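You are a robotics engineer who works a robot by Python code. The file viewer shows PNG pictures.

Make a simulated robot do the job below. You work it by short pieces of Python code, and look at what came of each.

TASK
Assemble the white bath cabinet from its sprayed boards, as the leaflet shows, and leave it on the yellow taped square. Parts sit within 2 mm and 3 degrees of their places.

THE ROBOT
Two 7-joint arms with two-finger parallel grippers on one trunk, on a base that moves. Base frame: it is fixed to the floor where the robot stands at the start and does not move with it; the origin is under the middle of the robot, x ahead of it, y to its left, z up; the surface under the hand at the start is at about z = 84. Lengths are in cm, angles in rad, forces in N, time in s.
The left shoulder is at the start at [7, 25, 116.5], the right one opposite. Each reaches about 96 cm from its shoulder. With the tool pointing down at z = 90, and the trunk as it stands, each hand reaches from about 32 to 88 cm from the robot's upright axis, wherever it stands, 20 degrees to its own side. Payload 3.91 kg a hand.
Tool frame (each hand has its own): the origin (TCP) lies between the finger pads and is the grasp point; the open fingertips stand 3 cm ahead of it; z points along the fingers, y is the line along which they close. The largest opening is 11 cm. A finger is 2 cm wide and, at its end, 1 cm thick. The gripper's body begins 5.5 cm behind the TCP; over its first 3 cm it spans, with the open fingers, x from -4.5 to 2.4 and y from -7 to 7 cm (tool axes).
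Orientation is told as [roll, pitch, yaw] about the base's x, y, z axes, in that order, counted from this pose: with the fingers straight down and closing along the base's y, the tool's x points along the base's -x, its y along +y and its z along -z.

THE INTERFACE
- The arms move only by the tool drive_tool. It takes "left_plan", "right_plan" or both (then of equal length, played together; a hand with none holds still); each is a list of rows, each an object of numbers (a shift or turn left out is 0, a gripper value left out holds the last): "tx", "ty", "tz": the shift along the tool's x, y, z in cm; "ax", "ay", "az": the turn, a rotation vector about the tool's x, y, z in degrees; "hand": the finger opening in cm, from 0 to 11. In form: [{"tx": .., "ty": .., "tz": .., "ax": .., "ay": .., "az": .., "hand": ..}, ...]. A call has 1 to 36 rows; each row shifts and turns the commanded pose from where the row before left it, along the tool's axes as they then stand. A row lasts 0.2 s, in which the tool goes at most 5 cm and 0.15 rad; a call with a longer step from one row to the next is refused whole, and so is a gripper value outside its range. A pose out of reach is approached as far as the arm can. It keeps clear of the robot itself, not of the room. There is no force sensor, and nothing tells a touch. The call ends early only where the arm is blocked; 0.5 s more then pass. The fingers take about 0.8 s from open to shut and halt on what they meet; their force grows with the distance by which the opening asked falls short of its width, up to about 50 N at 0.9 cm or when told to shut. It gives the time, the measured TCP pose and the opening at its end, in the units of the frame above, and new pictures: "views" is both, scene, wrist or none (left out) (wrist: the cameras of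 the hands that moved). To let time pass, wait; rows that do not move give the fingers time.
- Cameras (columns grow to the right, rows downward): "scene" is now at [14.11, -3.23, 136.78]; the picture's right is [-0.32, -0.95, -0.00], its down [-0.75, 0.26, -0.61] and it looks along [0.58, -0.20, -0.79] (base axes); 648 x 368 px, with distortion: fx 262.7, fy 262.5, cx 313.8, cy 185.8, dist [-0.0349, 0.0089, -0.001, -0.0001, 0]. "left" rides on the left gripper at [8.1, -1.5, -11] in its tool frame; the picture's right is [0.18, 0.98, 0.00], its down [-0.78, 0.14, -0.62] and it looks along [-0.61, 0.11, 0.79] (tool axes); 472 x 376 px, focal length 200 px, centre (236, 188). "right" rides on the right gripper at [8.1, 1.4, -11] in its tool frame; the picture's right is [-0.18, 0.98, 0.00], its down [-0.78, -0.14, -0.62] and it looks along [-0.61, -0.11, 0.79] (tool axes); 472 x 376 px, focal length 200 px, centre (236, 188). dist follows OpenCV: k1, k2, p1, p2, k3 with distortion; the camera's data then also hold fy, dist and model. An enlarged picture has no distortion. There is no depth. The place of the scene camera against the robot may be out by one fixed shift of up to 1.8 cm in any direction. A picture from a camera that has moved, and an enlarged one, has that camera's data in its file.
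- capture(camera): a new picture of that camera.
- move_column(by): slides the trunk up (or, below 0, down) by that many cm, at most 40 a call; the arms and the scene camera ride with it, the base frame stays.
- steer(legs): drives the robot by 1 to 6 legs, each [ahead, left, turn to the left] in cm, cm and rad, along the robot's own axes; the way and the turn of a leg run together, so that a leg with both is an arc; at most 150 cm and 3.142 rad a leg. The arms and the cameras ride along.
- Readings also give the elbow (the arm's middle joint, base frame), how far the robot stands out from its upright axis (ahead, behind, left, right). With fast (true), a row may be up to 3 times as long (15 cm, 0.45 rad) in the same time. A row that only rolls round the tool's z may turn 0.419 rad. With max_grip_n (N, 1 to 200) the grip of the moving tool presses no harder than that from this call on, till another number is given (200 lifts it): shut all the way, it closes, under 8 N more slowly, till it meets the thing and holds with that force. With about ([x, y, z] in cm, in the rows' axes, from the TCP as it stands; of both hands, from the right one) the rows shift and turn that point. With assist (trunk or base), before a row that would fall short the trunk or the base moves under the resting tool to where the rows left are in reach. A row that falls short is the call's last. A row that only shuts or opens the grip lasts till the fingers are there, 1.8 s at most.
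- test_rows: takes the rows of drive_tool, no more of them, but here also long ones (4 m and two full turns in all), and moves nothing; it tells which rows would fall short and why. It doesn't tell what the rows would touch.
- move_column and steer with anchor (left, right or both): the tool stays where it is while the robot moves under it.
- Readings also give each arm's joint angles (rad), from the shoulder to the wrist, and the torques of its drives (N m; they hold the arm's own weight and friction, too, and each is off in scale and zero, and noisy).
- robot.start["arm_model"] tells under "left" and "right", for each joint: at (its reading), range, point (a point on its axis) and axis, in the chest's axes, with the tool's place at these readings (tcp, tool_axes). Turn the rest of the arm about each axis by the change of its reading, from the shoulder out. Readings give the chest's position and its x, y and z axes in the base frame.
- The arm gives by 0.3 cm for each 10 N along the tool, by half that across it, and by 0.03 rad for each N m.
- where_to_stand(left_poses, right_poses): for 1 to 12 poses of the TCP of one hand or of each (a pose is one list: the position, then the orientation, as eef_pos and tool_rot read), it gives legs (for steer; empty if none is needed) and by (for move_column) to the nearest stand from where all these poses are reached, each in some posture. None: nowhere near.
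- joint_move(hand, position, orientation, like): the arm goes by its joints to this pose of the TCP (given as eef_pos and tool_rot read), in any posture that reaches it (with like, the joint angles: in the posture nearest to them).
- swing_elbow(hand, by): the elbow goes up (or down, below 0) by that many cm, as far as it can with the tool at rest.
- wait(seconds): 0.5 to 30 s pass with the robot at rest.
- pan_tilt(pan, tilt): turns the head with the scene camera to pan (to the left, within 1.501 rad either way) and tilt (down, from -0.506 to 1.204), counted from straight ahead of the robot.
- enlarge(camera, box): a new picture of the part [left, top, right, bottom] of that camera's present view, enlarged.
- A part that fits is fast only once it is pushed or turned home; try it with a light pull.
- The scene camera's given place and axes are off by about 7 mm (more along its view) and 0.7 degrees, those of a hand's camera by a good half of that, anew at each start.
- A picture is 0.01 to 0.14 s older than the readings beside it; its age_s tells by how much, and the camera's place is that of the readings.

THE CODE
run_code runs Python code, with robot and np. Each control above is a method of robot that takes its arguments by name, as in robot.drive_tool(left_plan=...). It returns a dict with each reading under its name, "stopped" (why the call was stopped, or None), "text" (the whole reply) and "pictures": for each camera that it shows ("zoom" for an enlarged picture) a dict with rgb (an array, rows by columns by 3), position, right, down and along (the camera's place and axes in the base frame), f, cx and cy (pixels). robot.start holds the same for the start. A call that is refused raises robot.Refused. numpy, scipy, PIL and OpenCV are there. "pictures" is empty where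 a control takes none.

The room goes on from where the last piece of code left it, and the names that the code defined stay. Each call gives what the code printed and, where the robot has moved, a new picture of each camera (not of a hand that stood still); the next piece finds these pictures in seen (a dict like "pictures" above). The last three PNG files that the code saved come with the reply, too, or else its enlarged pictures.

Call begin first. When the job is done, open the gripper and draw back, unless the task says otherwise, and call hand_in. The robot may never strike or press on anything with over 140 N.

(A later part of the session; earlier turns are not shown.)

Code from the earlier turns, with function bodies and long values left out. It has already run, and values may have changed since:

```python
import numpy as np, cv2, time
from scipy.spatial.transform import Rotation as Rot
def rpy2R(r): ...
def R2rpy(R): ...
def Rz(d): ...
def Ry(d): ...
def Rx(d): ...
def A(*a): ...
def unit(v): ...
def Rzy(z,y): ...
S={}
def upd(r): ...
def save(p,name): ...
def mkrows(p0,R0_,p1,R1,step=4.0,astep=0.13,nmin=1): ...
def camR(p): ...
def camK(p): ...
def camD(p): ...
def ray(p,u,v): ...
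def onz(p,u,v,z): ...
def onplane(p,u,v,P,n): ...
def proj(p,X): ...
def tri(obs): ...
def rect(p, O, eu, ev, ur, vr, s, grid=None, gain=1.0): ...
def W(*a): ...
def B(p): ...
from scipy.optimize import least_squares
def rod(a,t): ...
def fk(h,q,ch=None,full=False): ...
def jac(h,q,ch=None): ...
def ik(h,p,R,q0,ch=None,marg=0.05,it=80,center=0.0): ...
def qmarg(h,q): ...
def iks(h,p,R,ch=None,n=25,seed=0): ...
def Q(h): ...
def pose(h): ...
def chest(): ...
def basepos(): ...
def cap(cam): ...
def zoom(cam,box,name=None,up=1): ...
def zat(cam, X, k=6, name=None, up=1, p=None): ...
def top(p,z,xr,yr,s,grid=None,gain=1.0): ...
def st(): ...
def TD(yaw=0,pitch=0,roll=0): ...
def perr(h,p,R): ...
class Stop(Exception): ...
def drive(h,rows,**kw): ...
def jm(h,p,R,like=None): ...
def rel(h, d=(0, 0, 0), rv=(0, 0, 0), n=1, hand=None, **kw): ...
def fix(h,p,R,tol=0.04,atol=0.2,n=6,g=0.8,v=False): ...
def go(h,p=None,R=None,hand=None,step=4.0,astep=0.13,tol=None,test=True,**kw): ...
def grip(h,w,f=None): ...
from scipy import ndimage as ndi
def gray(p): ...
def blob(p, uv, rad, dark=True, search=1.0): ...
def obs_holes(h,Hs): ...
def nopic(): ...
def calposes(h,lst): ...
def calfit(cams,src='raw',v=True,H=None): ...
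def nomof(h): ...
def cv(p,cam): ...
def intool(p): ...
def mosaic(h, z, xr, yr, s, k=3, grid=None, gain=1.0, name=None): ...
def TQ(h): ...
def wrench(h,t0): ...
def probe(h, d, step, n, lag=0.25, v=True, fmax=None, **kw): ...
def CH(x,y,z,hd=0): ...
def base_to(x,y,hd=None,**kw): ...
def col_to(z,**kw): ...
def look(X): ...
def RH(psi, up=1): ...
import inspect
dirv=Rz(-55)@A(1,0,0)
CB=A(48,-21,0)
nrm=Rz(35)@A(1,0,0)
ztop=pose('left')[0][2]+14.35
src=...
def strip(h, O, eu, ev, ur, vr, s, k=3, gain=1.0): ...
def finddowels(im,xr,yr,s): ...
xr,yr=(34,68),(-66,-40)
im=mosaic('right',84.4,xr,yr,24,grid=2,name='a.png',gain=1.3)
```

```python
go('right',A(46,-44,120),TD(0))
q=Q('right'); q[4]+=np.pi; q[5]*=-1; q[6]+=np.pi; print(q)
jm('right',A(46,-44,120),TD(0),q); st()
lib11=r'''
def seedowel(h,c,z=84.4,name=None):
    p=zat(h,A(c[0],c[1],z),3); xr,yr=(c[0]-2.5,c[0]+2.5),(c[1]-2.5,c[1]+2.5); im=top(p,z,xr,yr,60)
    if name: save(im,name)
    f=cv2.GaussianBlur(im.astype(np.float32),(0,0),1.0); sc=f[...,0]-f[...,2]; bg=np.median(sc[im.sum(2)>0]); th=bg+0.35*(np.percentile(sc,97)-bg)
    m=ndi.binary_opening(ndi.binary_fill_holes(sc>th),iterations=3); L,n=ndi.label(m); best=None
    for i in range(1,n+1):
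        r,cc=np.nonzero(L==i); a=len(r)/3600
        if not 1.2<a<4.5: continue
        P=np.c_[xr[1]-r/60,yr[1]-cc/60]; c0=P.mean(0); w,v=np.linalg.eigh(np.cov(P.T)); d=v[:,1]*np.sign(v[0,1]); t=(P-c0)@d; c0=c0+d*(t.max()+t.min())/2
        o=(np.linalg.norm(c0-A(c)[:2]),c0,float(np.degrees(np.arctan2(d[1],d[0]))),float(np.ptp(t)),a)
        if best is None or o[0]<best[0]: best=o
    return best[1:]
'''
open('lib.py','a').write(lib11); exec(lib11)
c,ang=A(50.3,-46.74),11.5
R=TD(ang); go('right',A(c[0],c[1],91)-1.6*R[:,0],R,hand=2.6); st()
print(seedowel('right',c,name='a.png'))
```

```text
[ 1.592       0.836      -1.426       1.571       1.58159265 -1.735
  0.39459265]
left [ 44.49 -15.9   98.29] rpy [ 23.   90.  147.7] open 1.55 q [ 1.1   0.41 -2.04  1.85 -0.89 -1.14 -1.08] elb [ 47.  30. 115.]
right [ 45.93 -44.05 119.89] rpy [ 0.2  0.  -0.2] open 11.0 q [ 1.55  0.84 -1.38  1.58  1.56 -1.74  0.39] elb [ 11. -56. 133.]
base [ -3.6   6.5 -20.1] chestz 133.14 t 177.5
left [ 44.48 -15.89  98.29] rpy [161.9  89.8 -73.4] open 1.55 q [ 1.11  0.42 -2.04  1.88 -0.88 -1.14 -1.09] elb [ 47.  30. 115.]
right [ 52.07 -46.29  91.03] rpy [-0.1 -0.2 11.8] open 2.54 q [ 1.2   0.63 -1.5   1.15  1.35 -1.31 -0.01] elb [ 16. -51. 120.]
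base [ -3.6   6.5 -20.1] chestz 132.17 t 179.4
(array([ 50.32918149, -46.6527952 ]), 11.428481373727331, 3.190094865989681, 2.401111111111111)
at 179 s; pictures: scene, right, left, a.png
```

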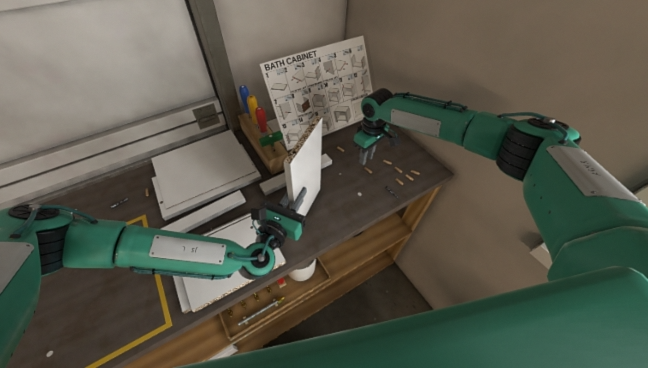

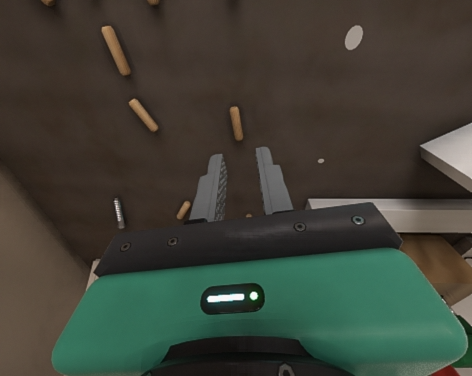

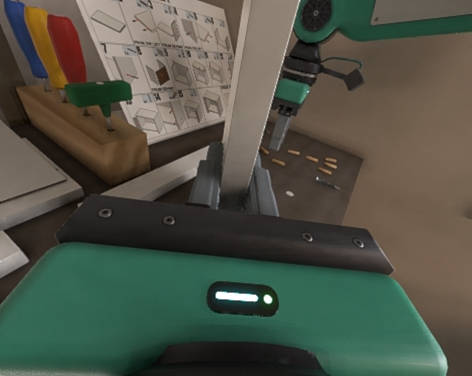

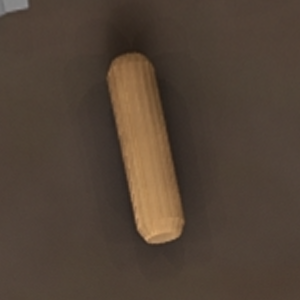

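```python
c,ang,_,_=seedowel('right',c); R=TD(ang)
T=A(c[0],c[1],87.1)-1.55*R[:,0]
go('right',T+A(0,0,0.6),R,step=2); print(fix('right',T,R,tol=0.06))
print(grip('right',0)); pg=cap('right')['tool']; print(pg[0])
go('right',T+A(0,0,5),R,step=2)
p=cap('right'); z=intool(zoom('right',[200,120,280,200],'a.png',2))
for X in [(3,0,2.7),(1,0,2.7),(1,0.4,3),(1,-0.4,3),(-1,-0.4,3)]: print(X,proj(z,X).round(1)*2)
```

```text
(array([ 4.03713376e-02, -5.31237272e-04, -1.42108547e-14]), array([-0.07909269,  0.10078885,  0.21514404]))
0.61
[ 51.88589336 -46.39002925  87.17123056]
(3, 0, 2.7) [408.4  82.4]
(1, 0, 2.7) [453.4 310.4]
(1, 0.4, 3) [500.  285.8]
(1, -0.4, 3) [407.2 300.6]
(-1, -0.4, 3) [448.4 493.2]
at 186 s; pictures: scene, right, left, a.png
```

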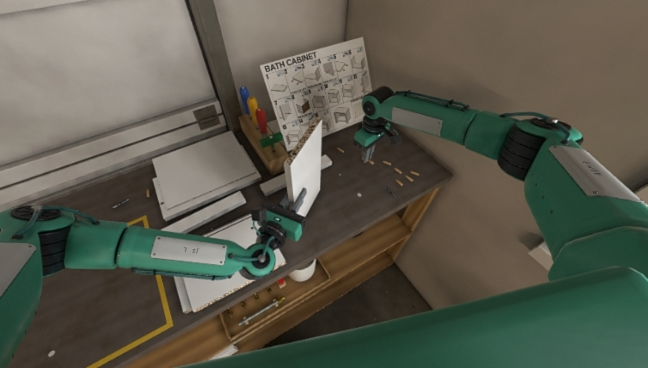

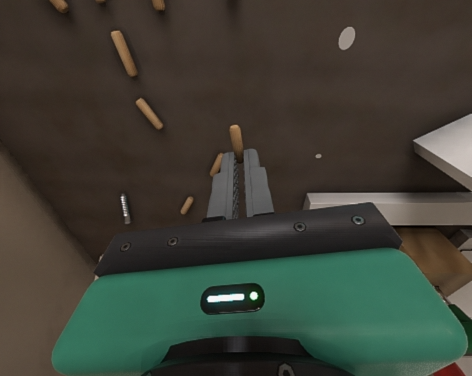

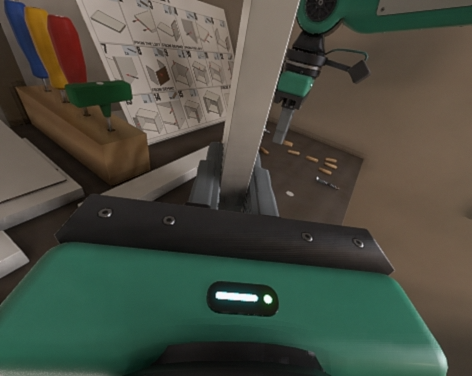

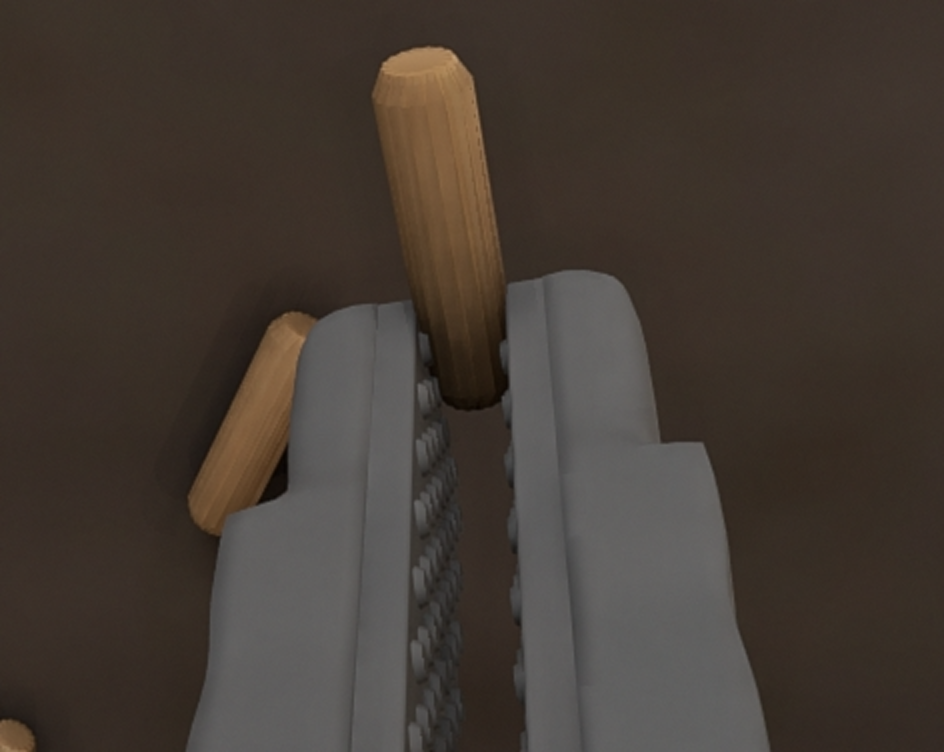

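```python
lib12=r'''
def hires(cam,pts,k=4,pad=8):
    p=cap(cam); H,Wd=p['rgb'].shape[:2]; f=p['f']*k; q={a:b for a,b in p.items() if a not in('dist','fy','model')}
    q.update(f=f,cx=p['cx']*k,cy=p['cy']*k); K=camK(q)
    mx,my=cv2.initUndistortRectifyMap(camK(p)-np.array([[0,0,.5],[0,0,.5],[0,0,0]]),camD(p),None,K,(int(Wd*k),int(H*k)),cv2.CV_32FC1)
    base=cv2.remap(p['rgb'],mx,my,cv2.INTER_CUBIC).astype(np.float32); im=base.copy(); have=np.zeros(im.shape[:2],bool)
    c=proj(p,np.array(pts).reshape(-1,3)); c=c[(c[:,0]>1)&(c[:,0]<Wd-1)&(c[:,1]>1)&(c[:,1]<H-1)]; w,h=Wd/k,H/k; n=0
    while len(c) and n<24:
        a=c[np.argmin(c[:,0])]; near=c[(c[:,0]<a[0]+w-2*pad)&(abs(c[:,1]-a[1])<h-2*pad)]; v0=near[:,1].min(); near=near[near[:,1]<=v0+h-2*pad]
        m=(near.min(0)+near.max(0))/2; u=float(np.clip(m[0]-w/2,0,Wd-w)); v=float(np.clip(m[1]-h/2,0,H-h))
        c=c[~((abs(c[:,0]-m[0])<=w/2-pad+1e-3)&(abs(c[:,1]-m[1])<=h/2-pad+1e-3))]; n+=1
        z=robot.enlarge(camera=cam,box=[u,v,u+w,v+h])['pictures']['zoom']; s=f/z['f']
        M=np.array([[s,0,q['cx']-s*z['cx']],[0,s,q['cy']-s*z['cy']]])
        t=cv2.warpAffine(z['rgb'],M,im.shape[1::-1],flags=cv2.INTER_CUBIC).astype(np.float32)
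        mk=np.zeros(z['rgb'].shape[:2],np.uint8); mk[3:-3,3:-3]=1; mk=cv2.warpAffine(mk,M,im.shape[1::-1],flags=cv2.INTER_NEAREST)>0
        g=base[mk].mean(0)/np.maximum(t[mk].mean(0),1); mk2=mk&~have; im[mk2]=t[mk2]*g; have|=mk
    q['rgb']=np.clip(im,0,255).astype(np.uint8); q['have']=have; return q
def hit(o,P,box,eps=0.05):
    # does the sight line from o to the points P pass the box (centre,R,half)?
    c,R,hs=box; a=(o-c)@R; d=(P-o)@R; d=np.where(abs(d)<1e-9,1e-9,d); t1=(-hs-a)/d; t2=(hs-a)/d
    lo=np.minimum(t1,t2).max(-1); hi=np.maximum(t1,t2).min(-1); L=np.linalg.norm(d,axis=-1)
    return (lo<hi)&(hi>0)&(lo<1-eps/L)&((hi-np.maximum(lo,0))*L>0.02)
def handboxes(h,T=None):
    p,R=T or pose(h); w=S[h+'_opening']/2; bx=[((0,s*(w+0.6),-1.25),(1.25,0.85,4.45)) for s in(1,-1)]+[((0,s*(w+1),-2.5),(1.4,1.0,3.3)) for s in(1,-1)]+[((-1,0,-9.5),(3.9,7.6,4.3))]
    return [(p+R@A(c),R,A(hs)) for c,hs in bx]
def boxedges(lo,hi):
    E=[]; lh=(A(lo),A(hi))
    for k in range(3):
        i,j=[a for a in range(3) if a!=k]
        for si in(0,1):
            for sj in(0,1):
                a=np.zeros(3);a[i]=lh[si][i];a[j]=lh[sj][j];b=a.copy();a[k]=lh[0][k];b[k]=lh[1][k]
                E.append((a,b,np.eye(3)[i]*(2*si-1),np.eye(3)[j]*(2*sj-1),'%s%s%s%s'%('-+'[si],'XYZ'[i],'-+'[sj],'XYZ'[j])))
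    return E
def tobox(T,lo,hi): return (T[0]+T[1]@((A(lo)+A(hi))/2),T[1],(A(hi)-A(lo))/2)
def mul(T,U): return (T[0]+T[1]@U[0],T[1]@U[1])
def inv(T): return (-T[1].T@T[0],T[1].T)
def ap(T,X): return T[0]+np.array(X,float)@T[1].T
def epts(E,ds=0.25,end=0.25):
    L=np.linalg.norm(E[1]-E[0]); t=np.linspace(end,L-end,max(3,int(L/ds)))/L; return E[0]+t[:,None]*(E[1]-E[0])
def visible(p,T,E,X,occ):
    o=A(p['position']); Pw=ap(T,X); v=o-Pw; v/=np.linalg.norm(v,axis=1)[:,None]; f1=v@(T[1]@E[2]); f2=v@(T[1]@E[3])
    ok=(np.maximum(f1,f2)>0.05)&~((np.minimum(f1,f2)>0)&(np.minimum(f1,f2)<0.04))
    for b in occ: ok&=~hit(o,Pw,b)
    return ok
def findedge(p,T,E,occ,rng,minpts=5):
    X=epts(E); X=X[visible(p,T,E,X,occ)]
    if len(X)<minpts: return None
    uv=proj(p,ap(T,X)); H,Wd=p['rgb'].shape[:2]; ok=(uv[:,0]>12)&(uv[:,0]<Wd-12)&(uv[:,1]>12)&(uv[:,1]<H-12)
    X=X[ok];uv=uv[ok]
    if 'have' in p and len(X): ok=p['have'][uv[:,1].astype(int),uv[:,0].astype(int)]; X=X[ok];uv=uv[ok]
    if len(X)<minpts or np.linalg.norm(uv[-1]-uv[0])<15: return None
    t=unit(uv[-1]-uv[0]); n=A(-t[1],t[0]); dep=(ap(T,X)-p['position'])@p['along']; r=int(max(3,rng*p['f']/dep.mean()))
    s=np.arange(-r-4,r+4.01,0.5); prof=0
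    if 'fl' not in p: p['fl']=np.log(p['rgb'].astype(np.float32)+25)
    for a in(-3,-1.5,0,1.5,3):
        m=(uv[:,None]+a*t+s[None,:,None]*n).astype(np.float32); prof=prof+cv2.remap(p['fl'],m[...,0],m[...,1],cv2.INTER_LINEAR,borderMode=cv2.BORDER_REPLICATE)/5
    G=np.linalg.norm(ndi.gaussian_filter1d(prof,2.0,axis=1,order=1),axis=2); Gc=np.sqrt(np.minimum(G,np.percentile(G.max(1),50))+1e-9)
    x=(uv-uv.mean(0))@t; x=x/np.abs(x).max(); best=(-1,); i=np.arange(len(X))
    for sl in np.arange(-r,r+.1,1.0):
        off=np.arange(-2*r,2*r+1); idx=np.clip(np.round(2*r+8+off[:,None]+sl*x[None]).astype(int),0,len(s)-1); sc=Gc[i[None],idx].mean(1)*(1-0.25*(off/(2*r))**2-0.2*(sl/r)**2); j=sc.argmax()
        if sc[j]>best[0]: best=(sc[j],idx[j])
    out=[];keep=[];gs=[]
    for a,j in enumerate(best[1]):
        lo=max(1,j-3); j=lo+G[a,lo:min(len(s)-1,j+4)].argmax(); g0,g1,g2=G[a,j-1:j+2]
        if g1>=g0 and g1>=g2 and g1>0.006: out.append(uv[a]+n*(s[j]+0.25*(g0-g2)/min(-1e-9,g0-2*g1+g2))); keep.append(a); gs.append(g1)
    if len(keep)<minpts: return None
    return X[keep],np.array(out),n,dep[keep]/p['f']
def fitpose(pics,T,edges,occ,rngs=(0.4,0.12),sp=1.0,sa=0.3,v=True,Tp=None,solids=()):
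    # refine the pose T=(p,R) of a body from its edges; sp, sa: trust in the first guess (cm, deg)
    Tp=Tp or T
    for rng in rngs:
        oc=list(occ)+[tobox(T,A(lo)+0.03,A(hi)-0.03) for lo,hi in solids]; ob=[]
        for p in pics:
            for E in edges:
                o=findedge(p,T,E,oc,rng)
                if o: ob.append((p,E[4])+o)
        if not ob: print('no edges'); return T,ob
        cen=np.vstack([o[2] for o in ob]).mean(0)
        def mk(x): R=Rot.from_rotvec(np.radians(x[3:])).as_matrix()@Tp[1]; return (ap(Tp,cen)+x[:3]-R@cen,R)
        def rs(Tx): return [((proj(p,ap(Tx,X))-uv)@n)*sc for p,nm,X,uv,n,sc in ob]
        def res(x): return np.concatenate([r/0.015*min(1,np.sqrt(8/len(r))) for r in rs(mk(x))]+[x[:3]/sp,x[3:]/sa])
        s=least_squares(res,np.zeros(6),loss='soft_l1',f_scale=0.7); T=mk(s.x)
    if v: print('fit shift',s.x[:3].round(2),'turn',s.x[3:].round(2),' '.join('%s:%d/%.3f'%(o[1],len(r),np.median(abs(r))) for o,r in zip(ob,rs(T))))
    return T,ob
def show(p,T,edges,ob=(),pts=(),name='a.png',box=None,size=900,gain=1.0):
    im=np.clip(p['rgb']*float(gain),0,255).astype(np.uint8); al=[]
    for o in ob:
        if o[0] is p:
            for u in o[3]: cv2.circle(im,(int(u[0]*8),int(u[1]*8)),14,(0,255,0),-1,cv2.LINE_AA,3); al.append(u)
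            for u in proj(p,ap(T,o[2][::3])): cv2.circle(im,(int(u[0]*8),int(u[1]*8)),10,(255,0,0),-1,cv2.LINE_AA,3)
    for X in pts:
        u=proj(p,X)
        if np.isfinite(u).all(): cv2.drawMarker(im,(int(round(u[0])),int(round(u[1]))),(0,255,255),cv2.MARKER_CROSS,14,1); al.append(u)
    if box is None and al: al=np.array(al); box=np.r_[np.maximum(al.min(0)-40,0),al.max(0)+40].astype(int)
    if box is not None: im=im[box[1]:box[3],box[0]:box[2]]
    s=min(2,size/max(im.shape[:2])); im=cv2.resize(im,None,fx=s,fy=s,interpolation=cv2.INTER_AREA if s<1 else cv2.INTER_CUBIC)
    if name: save(im,name)
    return im
'''
open('lib.py','a').write(lib12); exec(lib12)
# cabinet axes: X right, Y back (0 = front edge), Z up (0 = foot). Bottom board:
BW=14.35
BOT=((-BW,0,3.0),(BW,16.8,4.6))
# board in the left tool: tool x = -X, tool z = +Y
Rb=np.column_stack([A(-1,0,0),A(0,0,1),A(0,1,0)]); print(np.linalg.det(Rb))
GL=(A(0,0,-2.08)-Rb@A(0,0,3.8),Rb)
TB=mul(pose('left'),GL); print(ap(TB,[(-BW,3.3,3.8),(-BW,13.3,3.8)]))
DW=A(3.13,0.1,2.72)   # dowel tip in the right tool
go('right',A(46,-44,118),TD(10))
RI=RH(22,-1); hole=ap(TB,(-BW,13.3,3.8)); P=hole+A(0,0,4)-RI@DW-RI[:,2]*4
print(P,[(q.round(2).tolist(),round(qmarg('right',q),2),fk('right',q,None,True)[2][3].round()) for q in iks('right',P,RI,n=16)[:5]])
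print(robot.test_rows(right_plan=mkrows(*pose('right'),P,RI))['text']); nopic()
```

```text
1.0
[[ 45.15066024 -16.85339436 112.64452702]
 [ 50.84632251 -25.07276117 112.68248135]]
[ 44.65310767 -27.68283586 119.81248135] [([1.37, 1.12, -1.72, 2.21, 2.41, 0.44, -1.07], 0.3, array([  0., -59., 128.])), ([0.21, -0.0, 0.1, 2.21, -2.18, 1.12, 2.56], 0.3, array([  4., -23.,  93.])), ([0.68, 1.03, -0.91, 2.21, 0.01, -0.3, 1.13], 0.3, array([ -3., -56., 116.])), ([0.45, 0.89, -0.61, 2.21, -2.63, 0.36, -2.63], 0.23, array([ -4., -52., 109.])), ([0.27, -0.3, 0.29, 2.21, 0.89, -1.38, -0.79], 0.11, array([  9., -13.,  96.]))]
every row is in reach
at 188 s; pictures: scene, right, left, n.png
```

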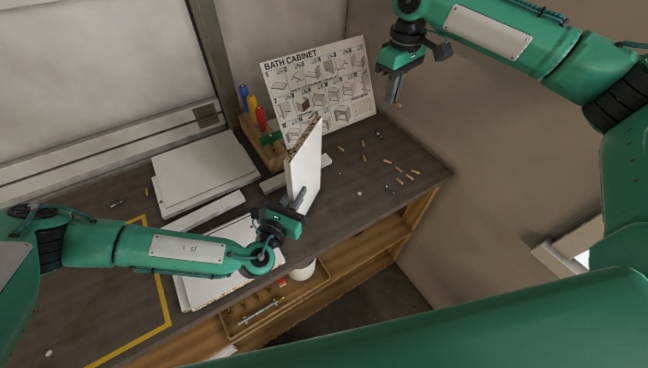

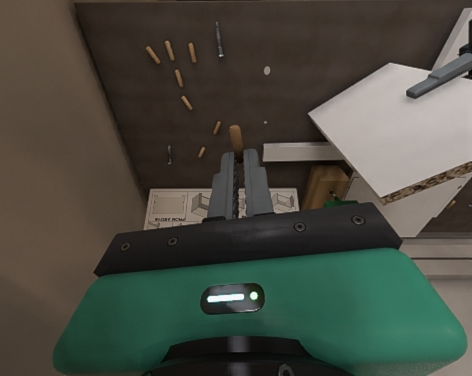

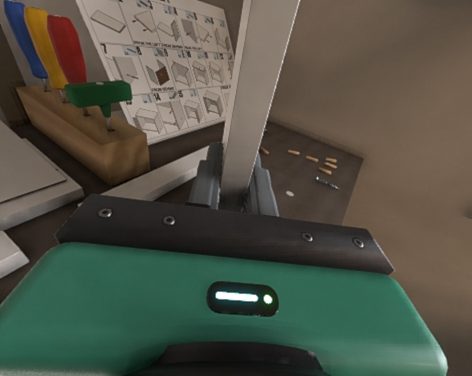

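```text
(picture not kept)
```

```python
lib13=r'''
def gos(h,p,R=None,chunk=4,ymin=-62,**kw):
    # like go, in pieces, watching the right elbow against the wall
    p0,R0_=pose(h); R=R0_ if R is None else R; rows=mkrows(p0,R0_,A(p),R,kw.get('step',4),kw.get('astep',0.13))
    if 'hand' in kw: rows[0]['hand']=float(kw['hand'])
    t=robot.test_rows(**{h+'_plan':rows[:36]})['text']
    if not t.startswith('every row'): print(t); raise Stop('reach')
    for i in range(0,len(rows),chunk):
        drive(h,rows[i:i+chunk]); e=B(S['right_elbow'])
        if e[1]<ymin: print('elbow',e); raise Stop('elbow')
    e=perr(h,A(p),R)
    if np.linalg.norm(e[0])>0.6 or np.linalg.norm(e[1])>2: print('gos: off',e[0].round(2),e[1].round(1))
def measure(h,T,edges,k=3,occ=None,solids=(),name=None,pts=(),extra=(),**kw):
    oc=(handboxes('left')+handboxes('right') if occ is None else occ); p0=cap(h); X=[]
    o2=list(oc)+[tobox(T,A(lo)+0.03,A(hi)-0.03) for lo,hi in solids]
    for E in edges:
        x=epts(E,1.0); X+=list(ap(T,x[visible(p0,T,E,x,o2)]))
    p=hires(h,X+list(extra),k); T2,ob=fitpose([p],T,edges,oc,solids=solids,**kw)
    if name: show(p,T2,edges,ob,[ap(T2,x) for x in pts]+list(extra),name)
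    return T2,p,ob
'''
open('lib.py','a').write(lib13); exec(lib13)
gos('right',P,RI); st()
go('right',hole+A(0,0,1.0)-RI@DW,RI,step=2,tol=0.1); st()
EB=boxedges(*BOT); t0=time.time()
TB2,p,ob=measure('right',mul(pose('left'),GL),EB,solids=[BOT],name='a.png',pts=[(-BW,13.3,3.8)],extra=[ap(cap('right')['tool'],DW)]); print(time.time()-t0)
print(ap(TB2,(-BW,13.3,3.8)),ap(p['tool'],DW))
```

```text
left [ 44.47 -15.89  98.3 ] rpy [-167.2   90.   -42.7] open 1.55 q [ 1.12  0.42 -2.04  1.88 -0.87 -1.14 -1.09] elb [ 48.  30. 115.]
right [ 44.59 -27.71 119.82] rpy [-105.8  -89.4  128. ] open 0.61 q [ 0.61  1.   -0.82  2.23  0.13 -0.31  0.97] elb [ -4. -55. 114.]
base [ -3.6   6.5 -20.1] chestz 131.91 t 191.8
left [ 44.47 -15.89  98.3 ] rpy [-163.5   89.9  -38.8] open 1.55 q [ 1.12  0.42 -2.04  1.88 -0.87 -1.14 -1.1 ] elb [ 48.  30. 115.]
right [ 48.4  -26.14 116.83] rpy [ 32.8 -89.8 -10.6] open 0.61 q [ 0.64  0.88 -0.88  2.12  0.11 -0.31  0.92] elb [ -0. -53. 111.]
base [ -3.6   6.5 -20.1] chestz 131.9 t 194.1
fit shift [-0.01  0.13 -0.01] turn [ 0.09 -0.02 -0.02] +Y+Z:25/0.002 -X+Z:63/0.007
4.931188583374023
[ 50.8319666  -24.9649688  112.66089938] [ 50.76350972 -25.07721954 113.59655806]
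at 194 s; pictures: scene, right, left, a.png
```

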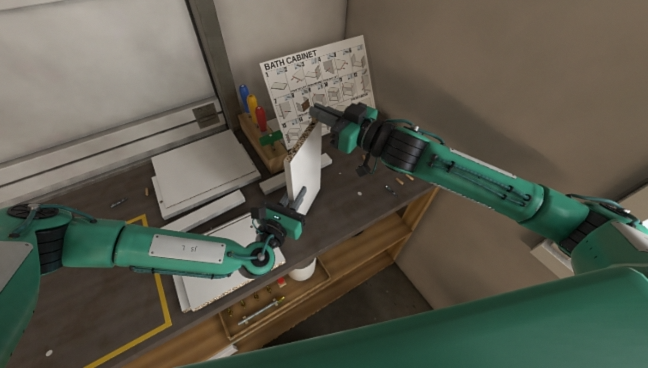

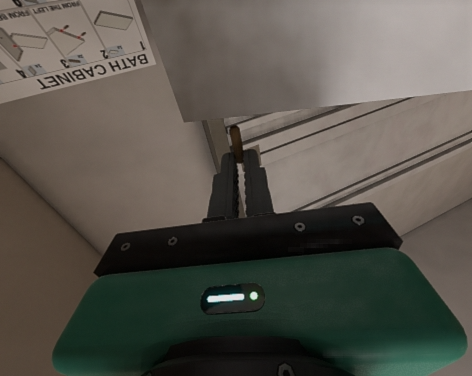

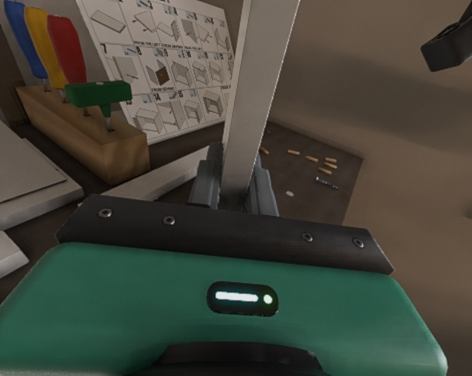

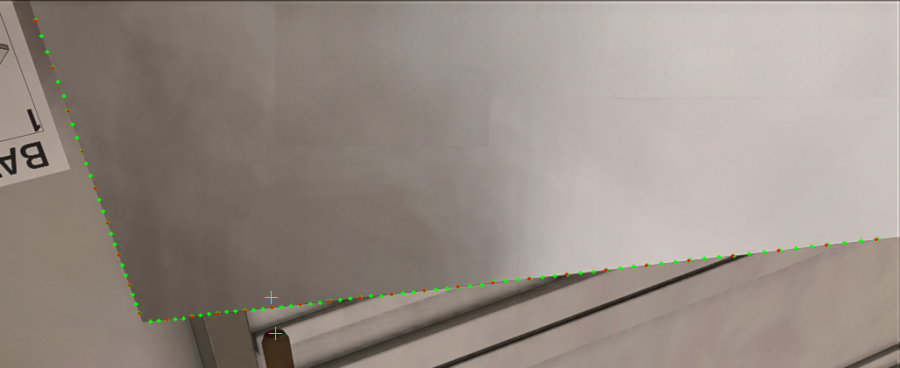

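```python
hl=(-BW,13.3,3.8)
for gap in (0.4,0.25):
    d=ap(TB2,hl)+A(0,0,gap)-ap(p['tool'],DW); rel('right',d)
    TB2,p,ob=measure('right',TB2,EB,solids=[BOT],sp=0.1,sa=0.2,rngs=(0.25,0.1))
    print('hole-tip',(ap(TB2,hl)-ap(p['tool'],DW)).round(3))
look(ap(TB2,hl))
z=zat('scene',ap(TB2,hl),8,'a.png',2); print(proj(z,ap(TB2,hl))*2)
```

```text
fit shift [-0.01 -0.    0.02] turn [-0.   -0.03 -0.02] +Y+Z:27/0.001 -X+Z:64/0.005
hole-tip [-0.043  0.017 -0.335]
fit shift [-0.01  0.01  0.02] turn [ 0.01 -0.02 -0.01] +Y+Z:27/0.001 -X+Z:65/0.005
hole-tip [ 0.129  0.059 -0.31 ]
[648.46518571 370.9742937 ]
at 196 s; pictures: scene, right, a.png
```

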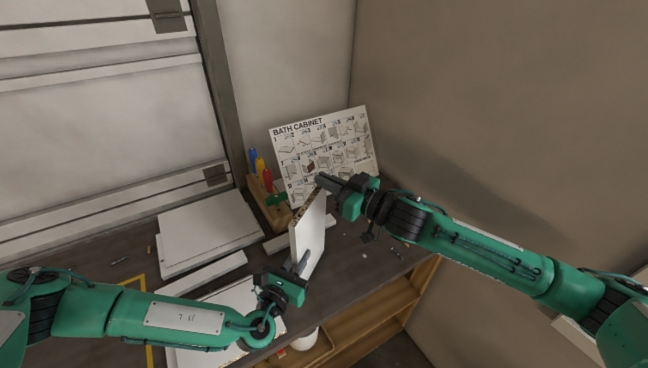

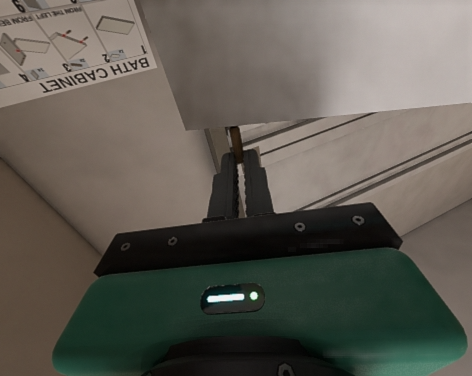

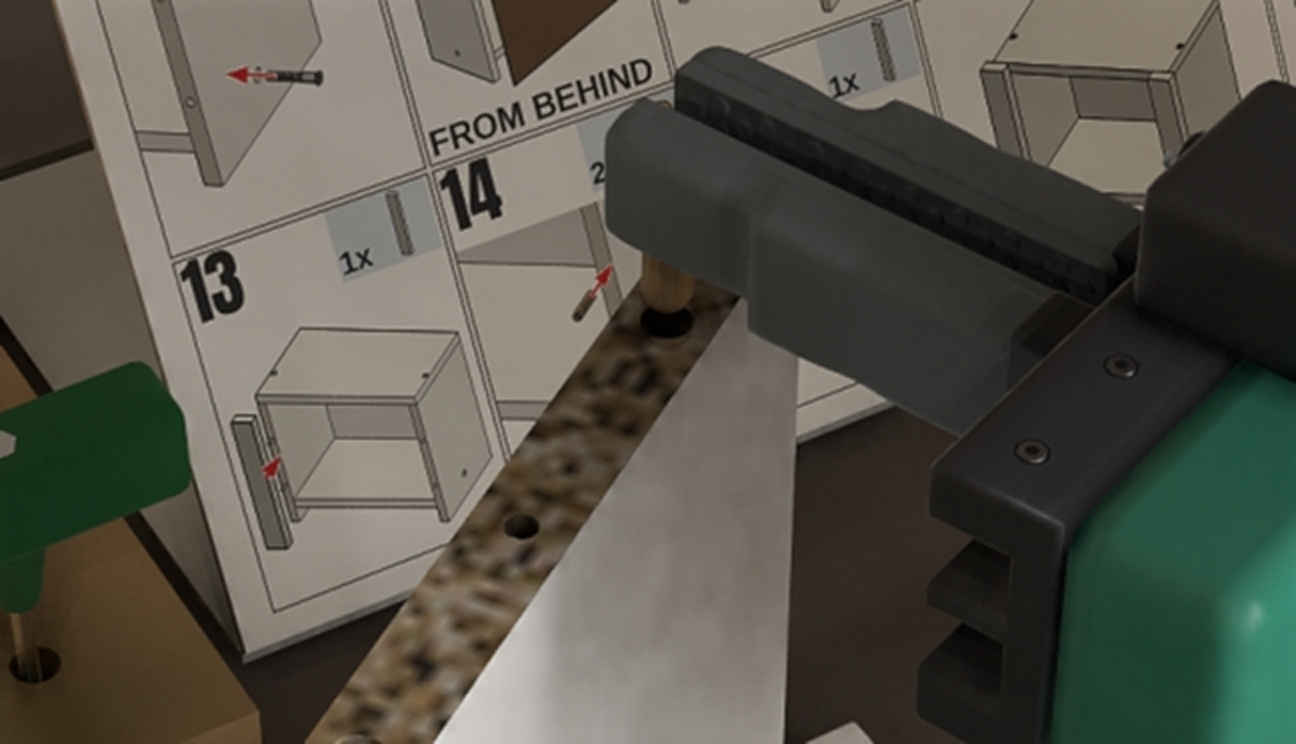

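```python
z0=pose('right')[0][2]
log=probe('right',(0,0,-1),0.2,16,lag=0.8,fmax=25)
z=zat('scene',ap(TB2,hl),8,'a.png',1)
```

```text
cmd 0.20 got 0.19 lag 0.01 p [ 48.41 -26.1  115.99] F [-1.4 -0.4  0.2]
cmd 0.40 got 0.44 lag -0.04 p [ 48.41 -26.09 115.74] F [-0.4 -0.  -0.3]
cmd 0.60 got 0.64 lag -0.04 p [ 48.46 -26.1  115.54] F [-1.1  0.5 -1.8]
cmd 0.80 got 0.78 lag 0.02 p [ 48.47 -25.98 115.4 ] F [-0.9  0.3 -4.8]
cmd 1.00 got 0.82 lag 0.18 p [ 48.37 -25.94 115.36] F [ 1.   0.6 -6.8]
cmd 1.20 got 0.83 lag 0.37 p [ 48.25 -26.17 115.35] F [ 0.7  0.8 -8.7]
cmd 1.40 got 1.02 lag 0.38 p [ 48.29 -26.01 115.16] F [  2.6  -0.2 -12.1]
cmd 1.60 got 1.17 lag 0.43 p [ 48.3  -25.94 115.01] F [  1.5  -0.3 -14.4]
cmd 1.80 got 1.18 lag 0.62 p [ 48.35 -25.93 115.  ] F [  3.9  -0.7 -17.2]
cmd 2.00 got 1.25 lag 0.75 p [ 48.47 -25.97 114.93] F [  4.8  -0.8 -19.9]
cmd 2.20 got 1.51 lag 0.69 p [ 48.46 -25.96 114.67] F [  3.8   0.4 -22.4]
cmd 2.40 got 1.63 lag 0.77 p [ 48.32 -25.99 114.55] F [  3.   -0.2 -24.1]
cmd 2.60 got 1.58 lag 1.02 p [ 48.41 -25.8  114.6 ] F [  5.1  -1.5 -25.9]
at 203 s; pictures: scene, right, left, a.png
```

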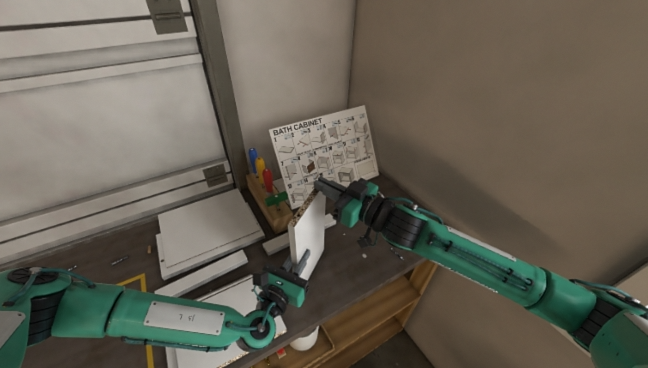

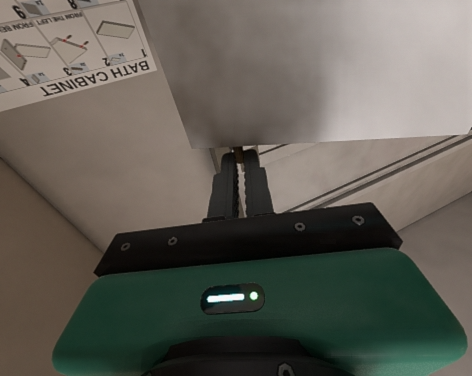

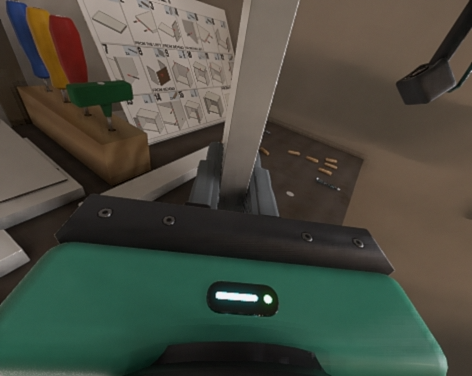

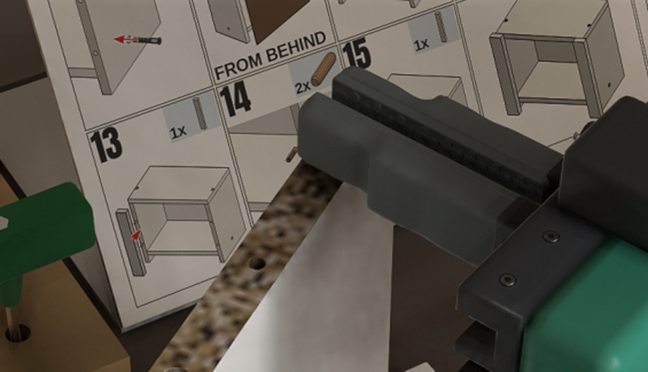

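```python
print(perr('right',pose('right')[0],RI)[1].round(2))
rel('right',(0,0,0.85),n=2); print(pose('right')[0],perr('right',pose('right')[0],RI)[1].round(2))
grip('right',2.5)
rel('right',A(0,0,1.0)-RI[:,2]*2.0,n=2)
TB2,p,ob=measure('right',TB2,EB,solids=[BOT],sp=0.2,sa=0.3,rngs=(0.3,0.1),extra=[ap(TB2,hl)+A(0,0,1)])
im=rect(p,ap(TB2,hl),TB2[1][:,1],TB2[1][:,0],(-2,2),(-3,1),120,grid=0.5,gain=1.5); save(im,'a.png')
z=zat('scene',ap(TB2,hl),8,'b.png',1)
```

```text
[ 0.29 -1.45  0.09]
[ 48.44727763 -25.76029872 114.65      ] [ 0.14 -0.54  0.15]
fit shift [-0.05  0.   -0.04] turn [ 0.17  0.03 -0.04] -Y+Z:10/0.002 +Y+Z:31/0.005 -X+Z:66/0.006
at 205 s; pictures: scene, right, left, a.png, b.png
```

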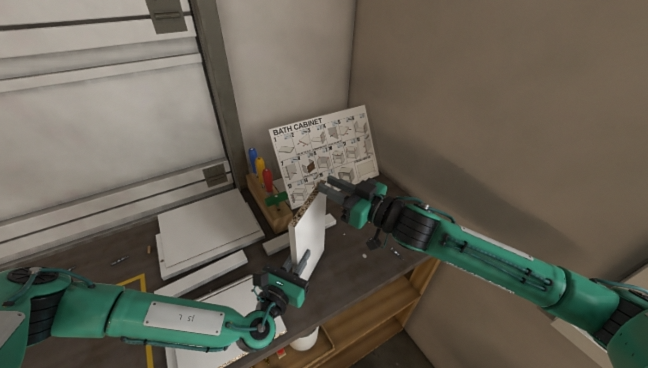

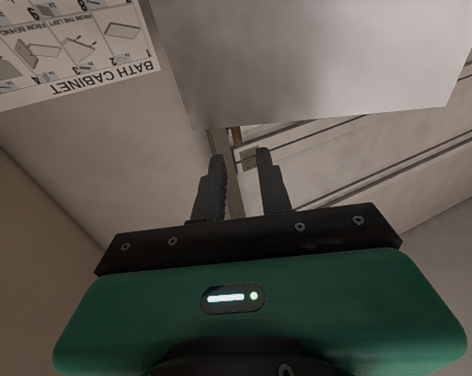

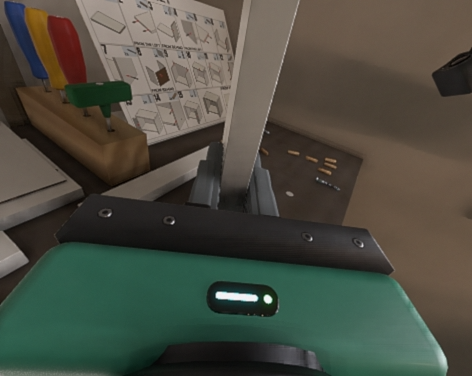

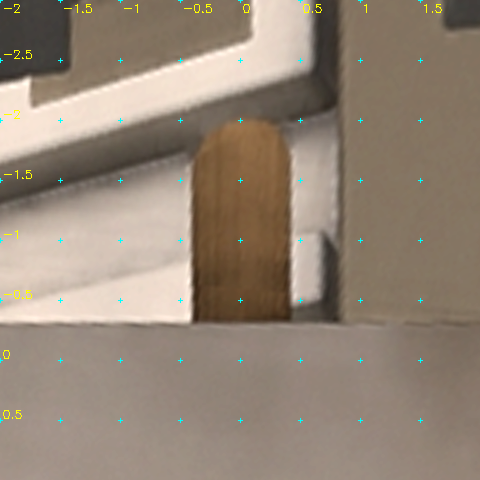

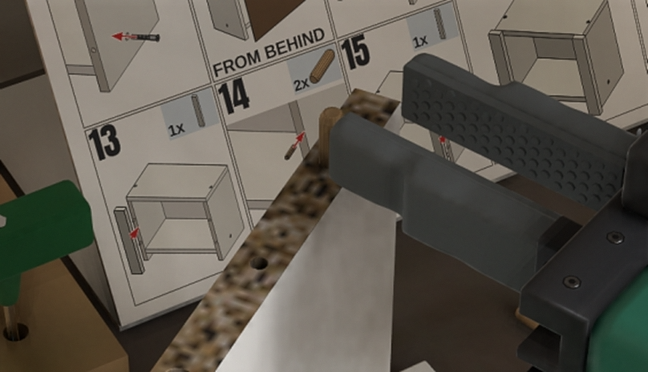

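```python
hole=ap(TB2,hl)
go('right',hole+A(0,0,4.2)-RI[:,2]*4.7,RI,hand=0); grip('right',0)
go('right',hole+A(0,0,3.6)-RI[:,2]*0.5,RI); fix('right',hole+A(0,0,3.1)-RI[:,2]*0.5,RI,tol=0.12)
print(hole)
log=probe('right',(0,0,-1),0.25,16,lag=2.2,fmax=55)
z=zat('scene',ap(TB2,hl),8,'b.png',1)
```

```text
[ 50.76593273 -24.96753978 112.6525879 ]
cmd 0.25 got 0.19 lag 0.06 p [ 50.25 -25.16 115.6 ] F [ 1.4  1.1 -2.4]
cmd 0.50 got 0.20 lag 0.30 p [ 50.21 -25.18 115.59] F [  3.5  -0.  -10.6]
cmd 0.75 got 0.20 lag 0.55 p [ 50.24 -25.16 115.59] F [  4.2   1.  -15.9]
cmd 1.00 got 0.21 lag 0.79 p [ 50.21 -25.17 115.58] F [  5.2   0.1 -20.7]
cmd 1.25 got 0.37 lag 0.88 p [ 50.18 -25.23 115.42] F [  5.9  -0.2 -26.6]
cmd 1.50 got 0.24 lag 1.26 p [ 50.1  -25.23 115.55] F [  9.7  -0.9 -28.3]
cmd 1.75 got 0.47 lag 1.28 p [ 50.26 -25.15 115.32] F [ 11.2  -1.3 -31.3]
cmd 2.00 got 0.53 lag 1.47 p [ 50.24 -25.15 115.26] F [ 12.2  -0.6 -35.7]
cmd 2.25 got 0.69 lag 1.56 p [ 50.23 -25.28 115.1 ] F [  8.8  -0.2 -37.6]
cmd 2.50 got 0.88 lag 1.62 p [ 50.23 -25.24 114.91] F [ 12.2  -1.6 -41.5]
cmd 2.75 got 0.93 lag 1.82 p [ 50.22 -25.18 114.86] F [  9.5  -0.4 -44.2]
cmd 3.00 got 1.27 lag 1.73 p [ 50.17 -25.21 114.52] F [ 12.6  -3.4 -48.5]
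cmd 3.25 got 1.17 lag 2.08 p [ 50.25 -25.02 114.62] F [ 14.3  -1.7 -51.9]
cmd 3.50 got 1.17 lag 2.33 p [ 50.21 -25.04 114.62] F [ 15.3  -2.5 -56. ]
at 217 s; pictures: scene, right, left, b.png
```

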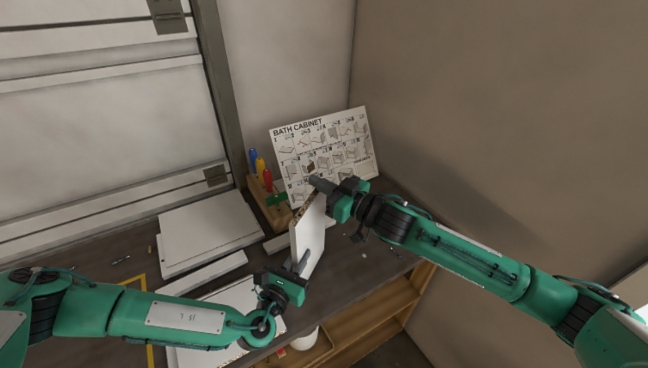

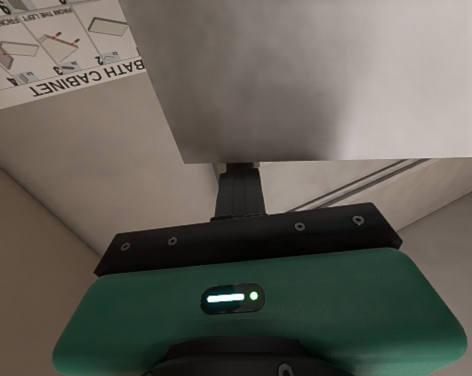

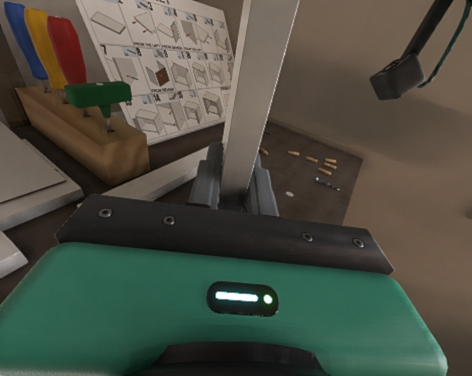

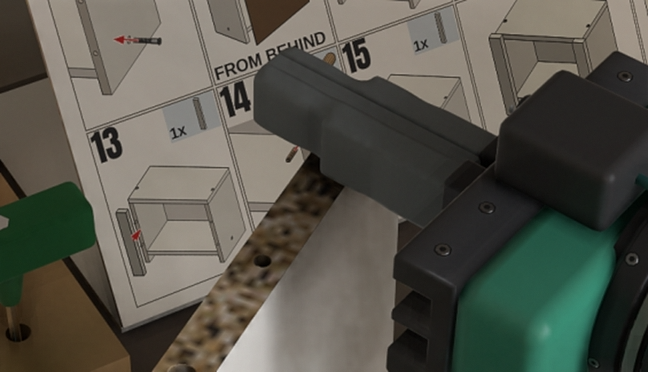

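```python
log=probe('right',(0,0,-1),0.2,3,lag=2.2,fmax=55)
rel('right',(0,0,4.5),n=4)
go('right',hole+A(0,0,4.0)-RI[:,2]*6,RI,hand=4)
go('right',hole+A(0,0,7.0)-RI[:,2]*6,RI)
TB2,p,ob=measure('right',TB2,EB,solids=[BOT],sp=0.2,sa=0.3,rngs=(0.3,0.1),k=4,extra=[ap(TB2,hl)+A(0,0,1)])
im=rect(p,ap(TB2,hl),TB2[1][:,1],TB2[1][:,0],(-2,2),(-2,1),120,grid=0.5,gain=1.5); save(im,'a.png'); st(); print(p['position'],ap(TB2,hl))
```

```text
cmd 0.20 got 0.01 lag 0.19 p [ 50.24 -25.02 114.61] F [-0.7  0.4 -4.9]
cmd 0.40 got 0.01 lag 0.39 p [ 50.23 -25.03 114.61] F [ 2.5 -0.7 -9.4]
cmd 0.60 got 0.02 lag 0.58 p [ 50.24 -25.01 114.6 ] F [  3.4   0.9 -14.1]
fit shift [ 0.   -0.08  0.04] turn [-0.01 -0.13 -0.03] +Y+Z:15/0.005 -X+Z:67/0.011
left [ 44.43 -15.78  98.3 ] rpy [178.1  89.5 -57.3] open 1.55 q [ 1.11  0.42 -2.04  1.88 -0.88 -1.14 -1.09] elb [ 47.  30. 115.]
right [ 45.34 -27.34 119.6 ] rpy [-93.1 -90.  115. ] open 3.99 q [ 0.62  0.98 -0.83  2.21  0.14 -0.33  0.96] elb [ -3. -55. 114.]
base [ -3.6   6.5 -20.1] chestz 132.04 t 220.5
[ 34.17163033 -30.26685568 111.06471477] [ 50.76729537 -25.04651869 112.70066812]
at 221 s; pictures: scene, right, left, a.png
```

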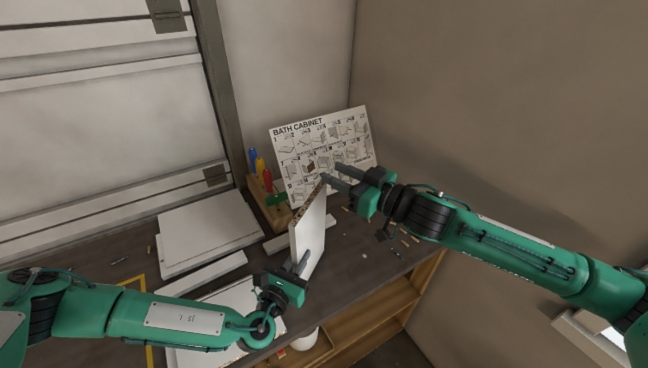

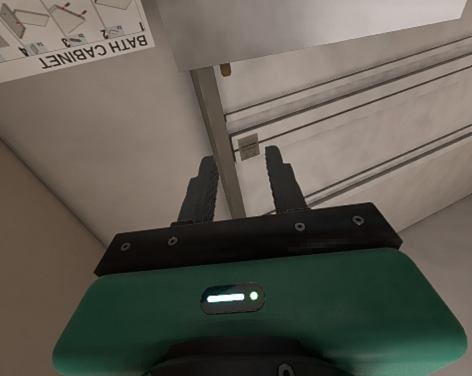

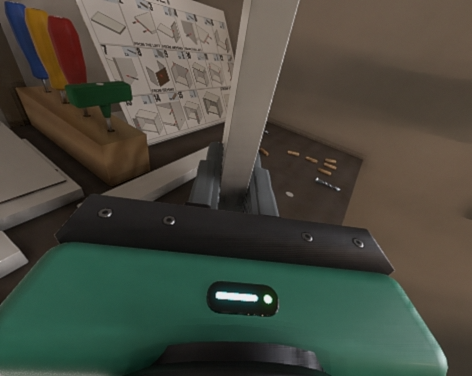

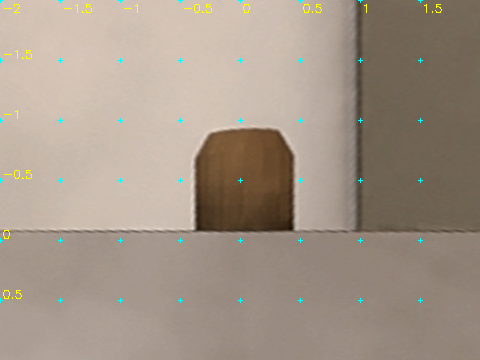

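```python
lib14=r'''
def seetip(h,zd,name=None):
    z=intool(zoom(h,[200,105,280,170])); s=100; im=rect(z,A(0,0,zd),A(0,1,0),A(-1,0,0),(-1,1),(-4,-1),s)
    if name: save(im,name)
    f=cv2.GaussianBlur(im.astype(np.float32),(0,0),1.0); sc=f[...,0]-f[...,2]; th=(np.median(sc[200:260,85:125])+np.median(sc[:,[5,10,190,195]]))/2
    L,n=ndi.label(ndi.binary_opening(sc>th,iterations=2)); m=L==L[230,105]; r,c=np.nonzero(m)
    ys=[(4-i/s,(np.nonzero(m[i])[0][[0,-1]].mean())/s-1,m[i].sum()/s) for i in range(r.min()+55,260,10)]; ys=np.array(ys); k=np.polyfit(ys[:,0],ys[:,1],1); x=4-r.min()/s-0.11
    print('tip x %.2f y %.2f skew %.1f width %.2f'%(x,np.polyval(k,x),np.degrees(k[0]),np.median(ys[:,2])))
    return A(x,np.polyval(k,x),zd)
def pickdowel(h,c,ang,zb=84.0,flip=False):
    o=180 if flip else 0
    R=TD(ang+o); gos(h,A(c[0],c[1],zb+7)-1.6*R[:,0],R,hand=2.4)
    c,ang,L,a=seedowel(h,c,zb+0.4); R=TD(ang+o); print('dowel',c.round(2),round(ang,1),round(L,2))
    T=A(c[0],c[1],zb+3.07)-1.5*R[:,0]
    go(h,T+A(0,0,0.6),R,step=2); fix(h,T,R,tol=0.07,atol=0.5)
    w=grip(h,0); pg,Rg=cap(h)['tool']; print('grip',w,'z',pg[2].round(2))
    if not 0.45<w<0.85: raise Stop('no dowel')
    go(h,T+A(0,0,6),R,step=2)
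    return seetip(h,pg[2]-zb-0.4)
def aim(h,T,edges,solids,hl,DW,up=A(0,0,1),gaps=(0.4,0.25),tol=0.06,name=None,sp=0.3,n=6,k=3):
    T,p,ob=measure(h,T,edges,solids=solids,sp=sp,name=name,pts=[hl],k=k)
    for i in range(n):
        gap=gaps[min(i,len(gaps)-1)]; d=ap(T,hl)+up*gap-ap(p['tool'],DW); lat=d-up*(d@up)
        print('aim',d.round(2))
        if i>=len(gaps)-1 and np.linalg.norm(lat)<tol and abs(d@up)<0.2: break
        rel(h,d*(1 if i<2 else 0.7)); T,p,ob=measure(h,T,edges,solids=solids,sp=0.1,sa=0.2,rngs=(0.25,0.1),v=False,k=k)
    return T
def push(h,d,step,n,fmax,lag=3.5):
    log=probe(h,d,step,n,lag=lag,fmax=fmax,v=False); print('push',' '.join('%.2f/%.0f'%(l[1],l[2]) for l in log)); return log
def unload(h,d,log,keep=0.1):
    l=log[-1][0]-log[-1][1]-keep
    if l>0: rel(h,-unit(d)*l,n=2)
def seat(h,hole,R,prot=0.9,fmax=62):
    # let go of a started dowel and press it home with the side of the shut fingers (level tool)
    up=-R[:,0]; grip(h,2.4); rel(h,up*0.6-R[:,2]*2.0,n=2)
    go(h,hole+up*4.2-R[:,2]*4.7,R); grip(h,0)
    go(h,hole+up*3.8-R[:,2]*0.5,R); fix(h,hole+up*3.3-R[:,2]*0.5,R,tol=0.15,atol=0.6,n=2)
    log=push(h,-up,0.3,20,fmax); out=(pose(h)[0]-hole)@up-1.0; print('stands out %.2f'%out)
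    unload(h,-up,log,0); rel(h,up*2.5,n=2); return out
'''
open('lib.py','a').write(lib14); exec(lib14)
gos('right',A(42,-40,119),RH(15,-1)); gos('right',A(46,-48,110),TD(7)); st()
im=mosaic('right',84,(30,66),(-82,-56),16,grid=2,name='a.png',gain=1.3,k=2)
DW=pickdowel('right',(40.78,-52.58),7.2); st()
```

```text
left [ 44.41 -15.81  98.3 ] rpy [-173.3   89.4  -48.6] open 1.55 q [ 1.11  0.42 -2.04  1.88 -0.88 -1.14 -1.09] elb [ 47.  30. 115.]
right [ 46.07 -48.16 110.14] rpy [-0.1  0.3  7. ] open 3.99 q [ 1.43  0.87 -1.42  1.52  1.47 -1.61  0.17] elb [ 10. -56. 128.]
base [ -3.6   6.5 -20.1] chestz 131.75 t 227.7
dowel [ 40.88 -52.46] 7.1 3.19
grip 0.61 z 87.25
tip x 3.09 y 0.14 skew 2.1 width 0.79
left [ 44.41 -15.77  98.29] rpy [-179.    89.3  -54.5] open 1.55 q [ 1.11  0.42 -2.04  1.88 -0.89 -1.14 -1.09] elb [ 47.  30. 114.]
right [ 42.39 -52.42  92.86] rpy [-0.2  0.2  7. ] open 0.61 q [ 1.19  0.91 -1.5   1.42  1.36 -1.31  0.06] elb [  7. -56. 122.]
base [ -3.6   6.5 -20.1] chestz 131.75 t 235.3
at 235 s; pictures: scene, right, a.png
```

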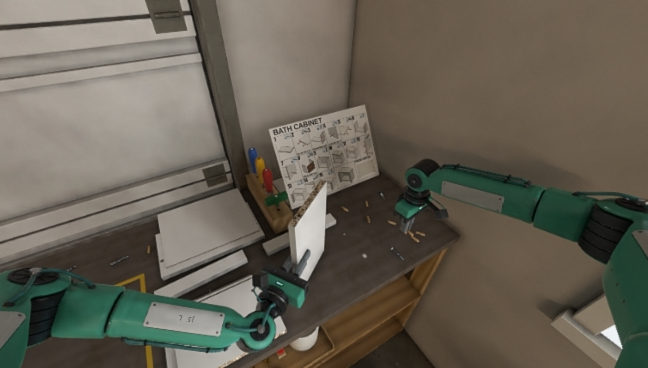

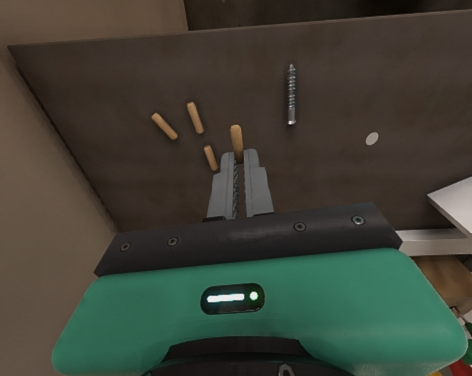

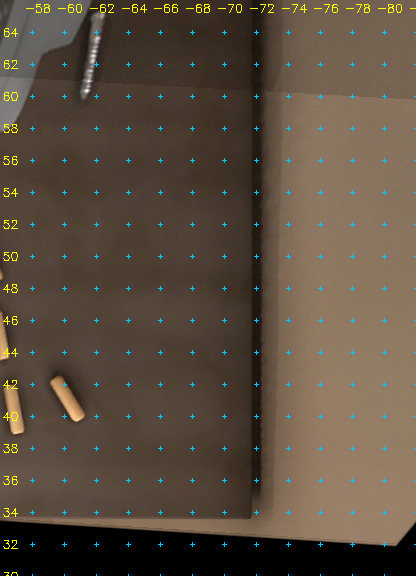

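```python
gos('right',A(44,-44,118),TD(10))
hl=(-BW,3.3,3.8); TB=mul(pose('left'),GL); hole=ap(TB,hl); RI=RH(28,-1)
gos('right',hole+A(0,0,4)-RI@DW-RI[:,2]*5,RI)
go('right',hole+A(0,0,1.0)-RI@DW,RI,step=2,tol=0.15); st()
TB2=aim('right',mul(pose('left'),GL),EB,[BOT],hl,DW,name='a.png')
z=zat('scene',ap(TB2,hl),8,'b.png',1)
```

```text
left [ 44.43 -15.74  98.29] rpy [177.2  89.2 -58.3] open 1.55 q [ 1.12  0.42 -2.04  1.87 -0.89 -1.15 -1.08] elb [ 47.  30. 115.]
right [ 42.56 -18.03 116.71] rpy [-41.5 -89.7  69.3] open 0.61 q [ 0.61  0.86 -0.97  2.3  -0.05 -0.41  1.01] elb [  0. -53. 110.]
base [ -3.6   6.5 -20.1] chestz 132.1 t 245.7
fit shift [ 0.11 -0.2  -0.12] turn [0.73 0.29 0.57] -Y+Z:20/0.009 +Y+Z:23/0.002 -X+Z:67/0.005
aim [ 0.14 -0.08 -0.54]
aim [-0.04 -0.09 -0.18]
aim [-0.   -0.   -0.05]
at 247 s; pictures: scene, right, a.png, b.png
```

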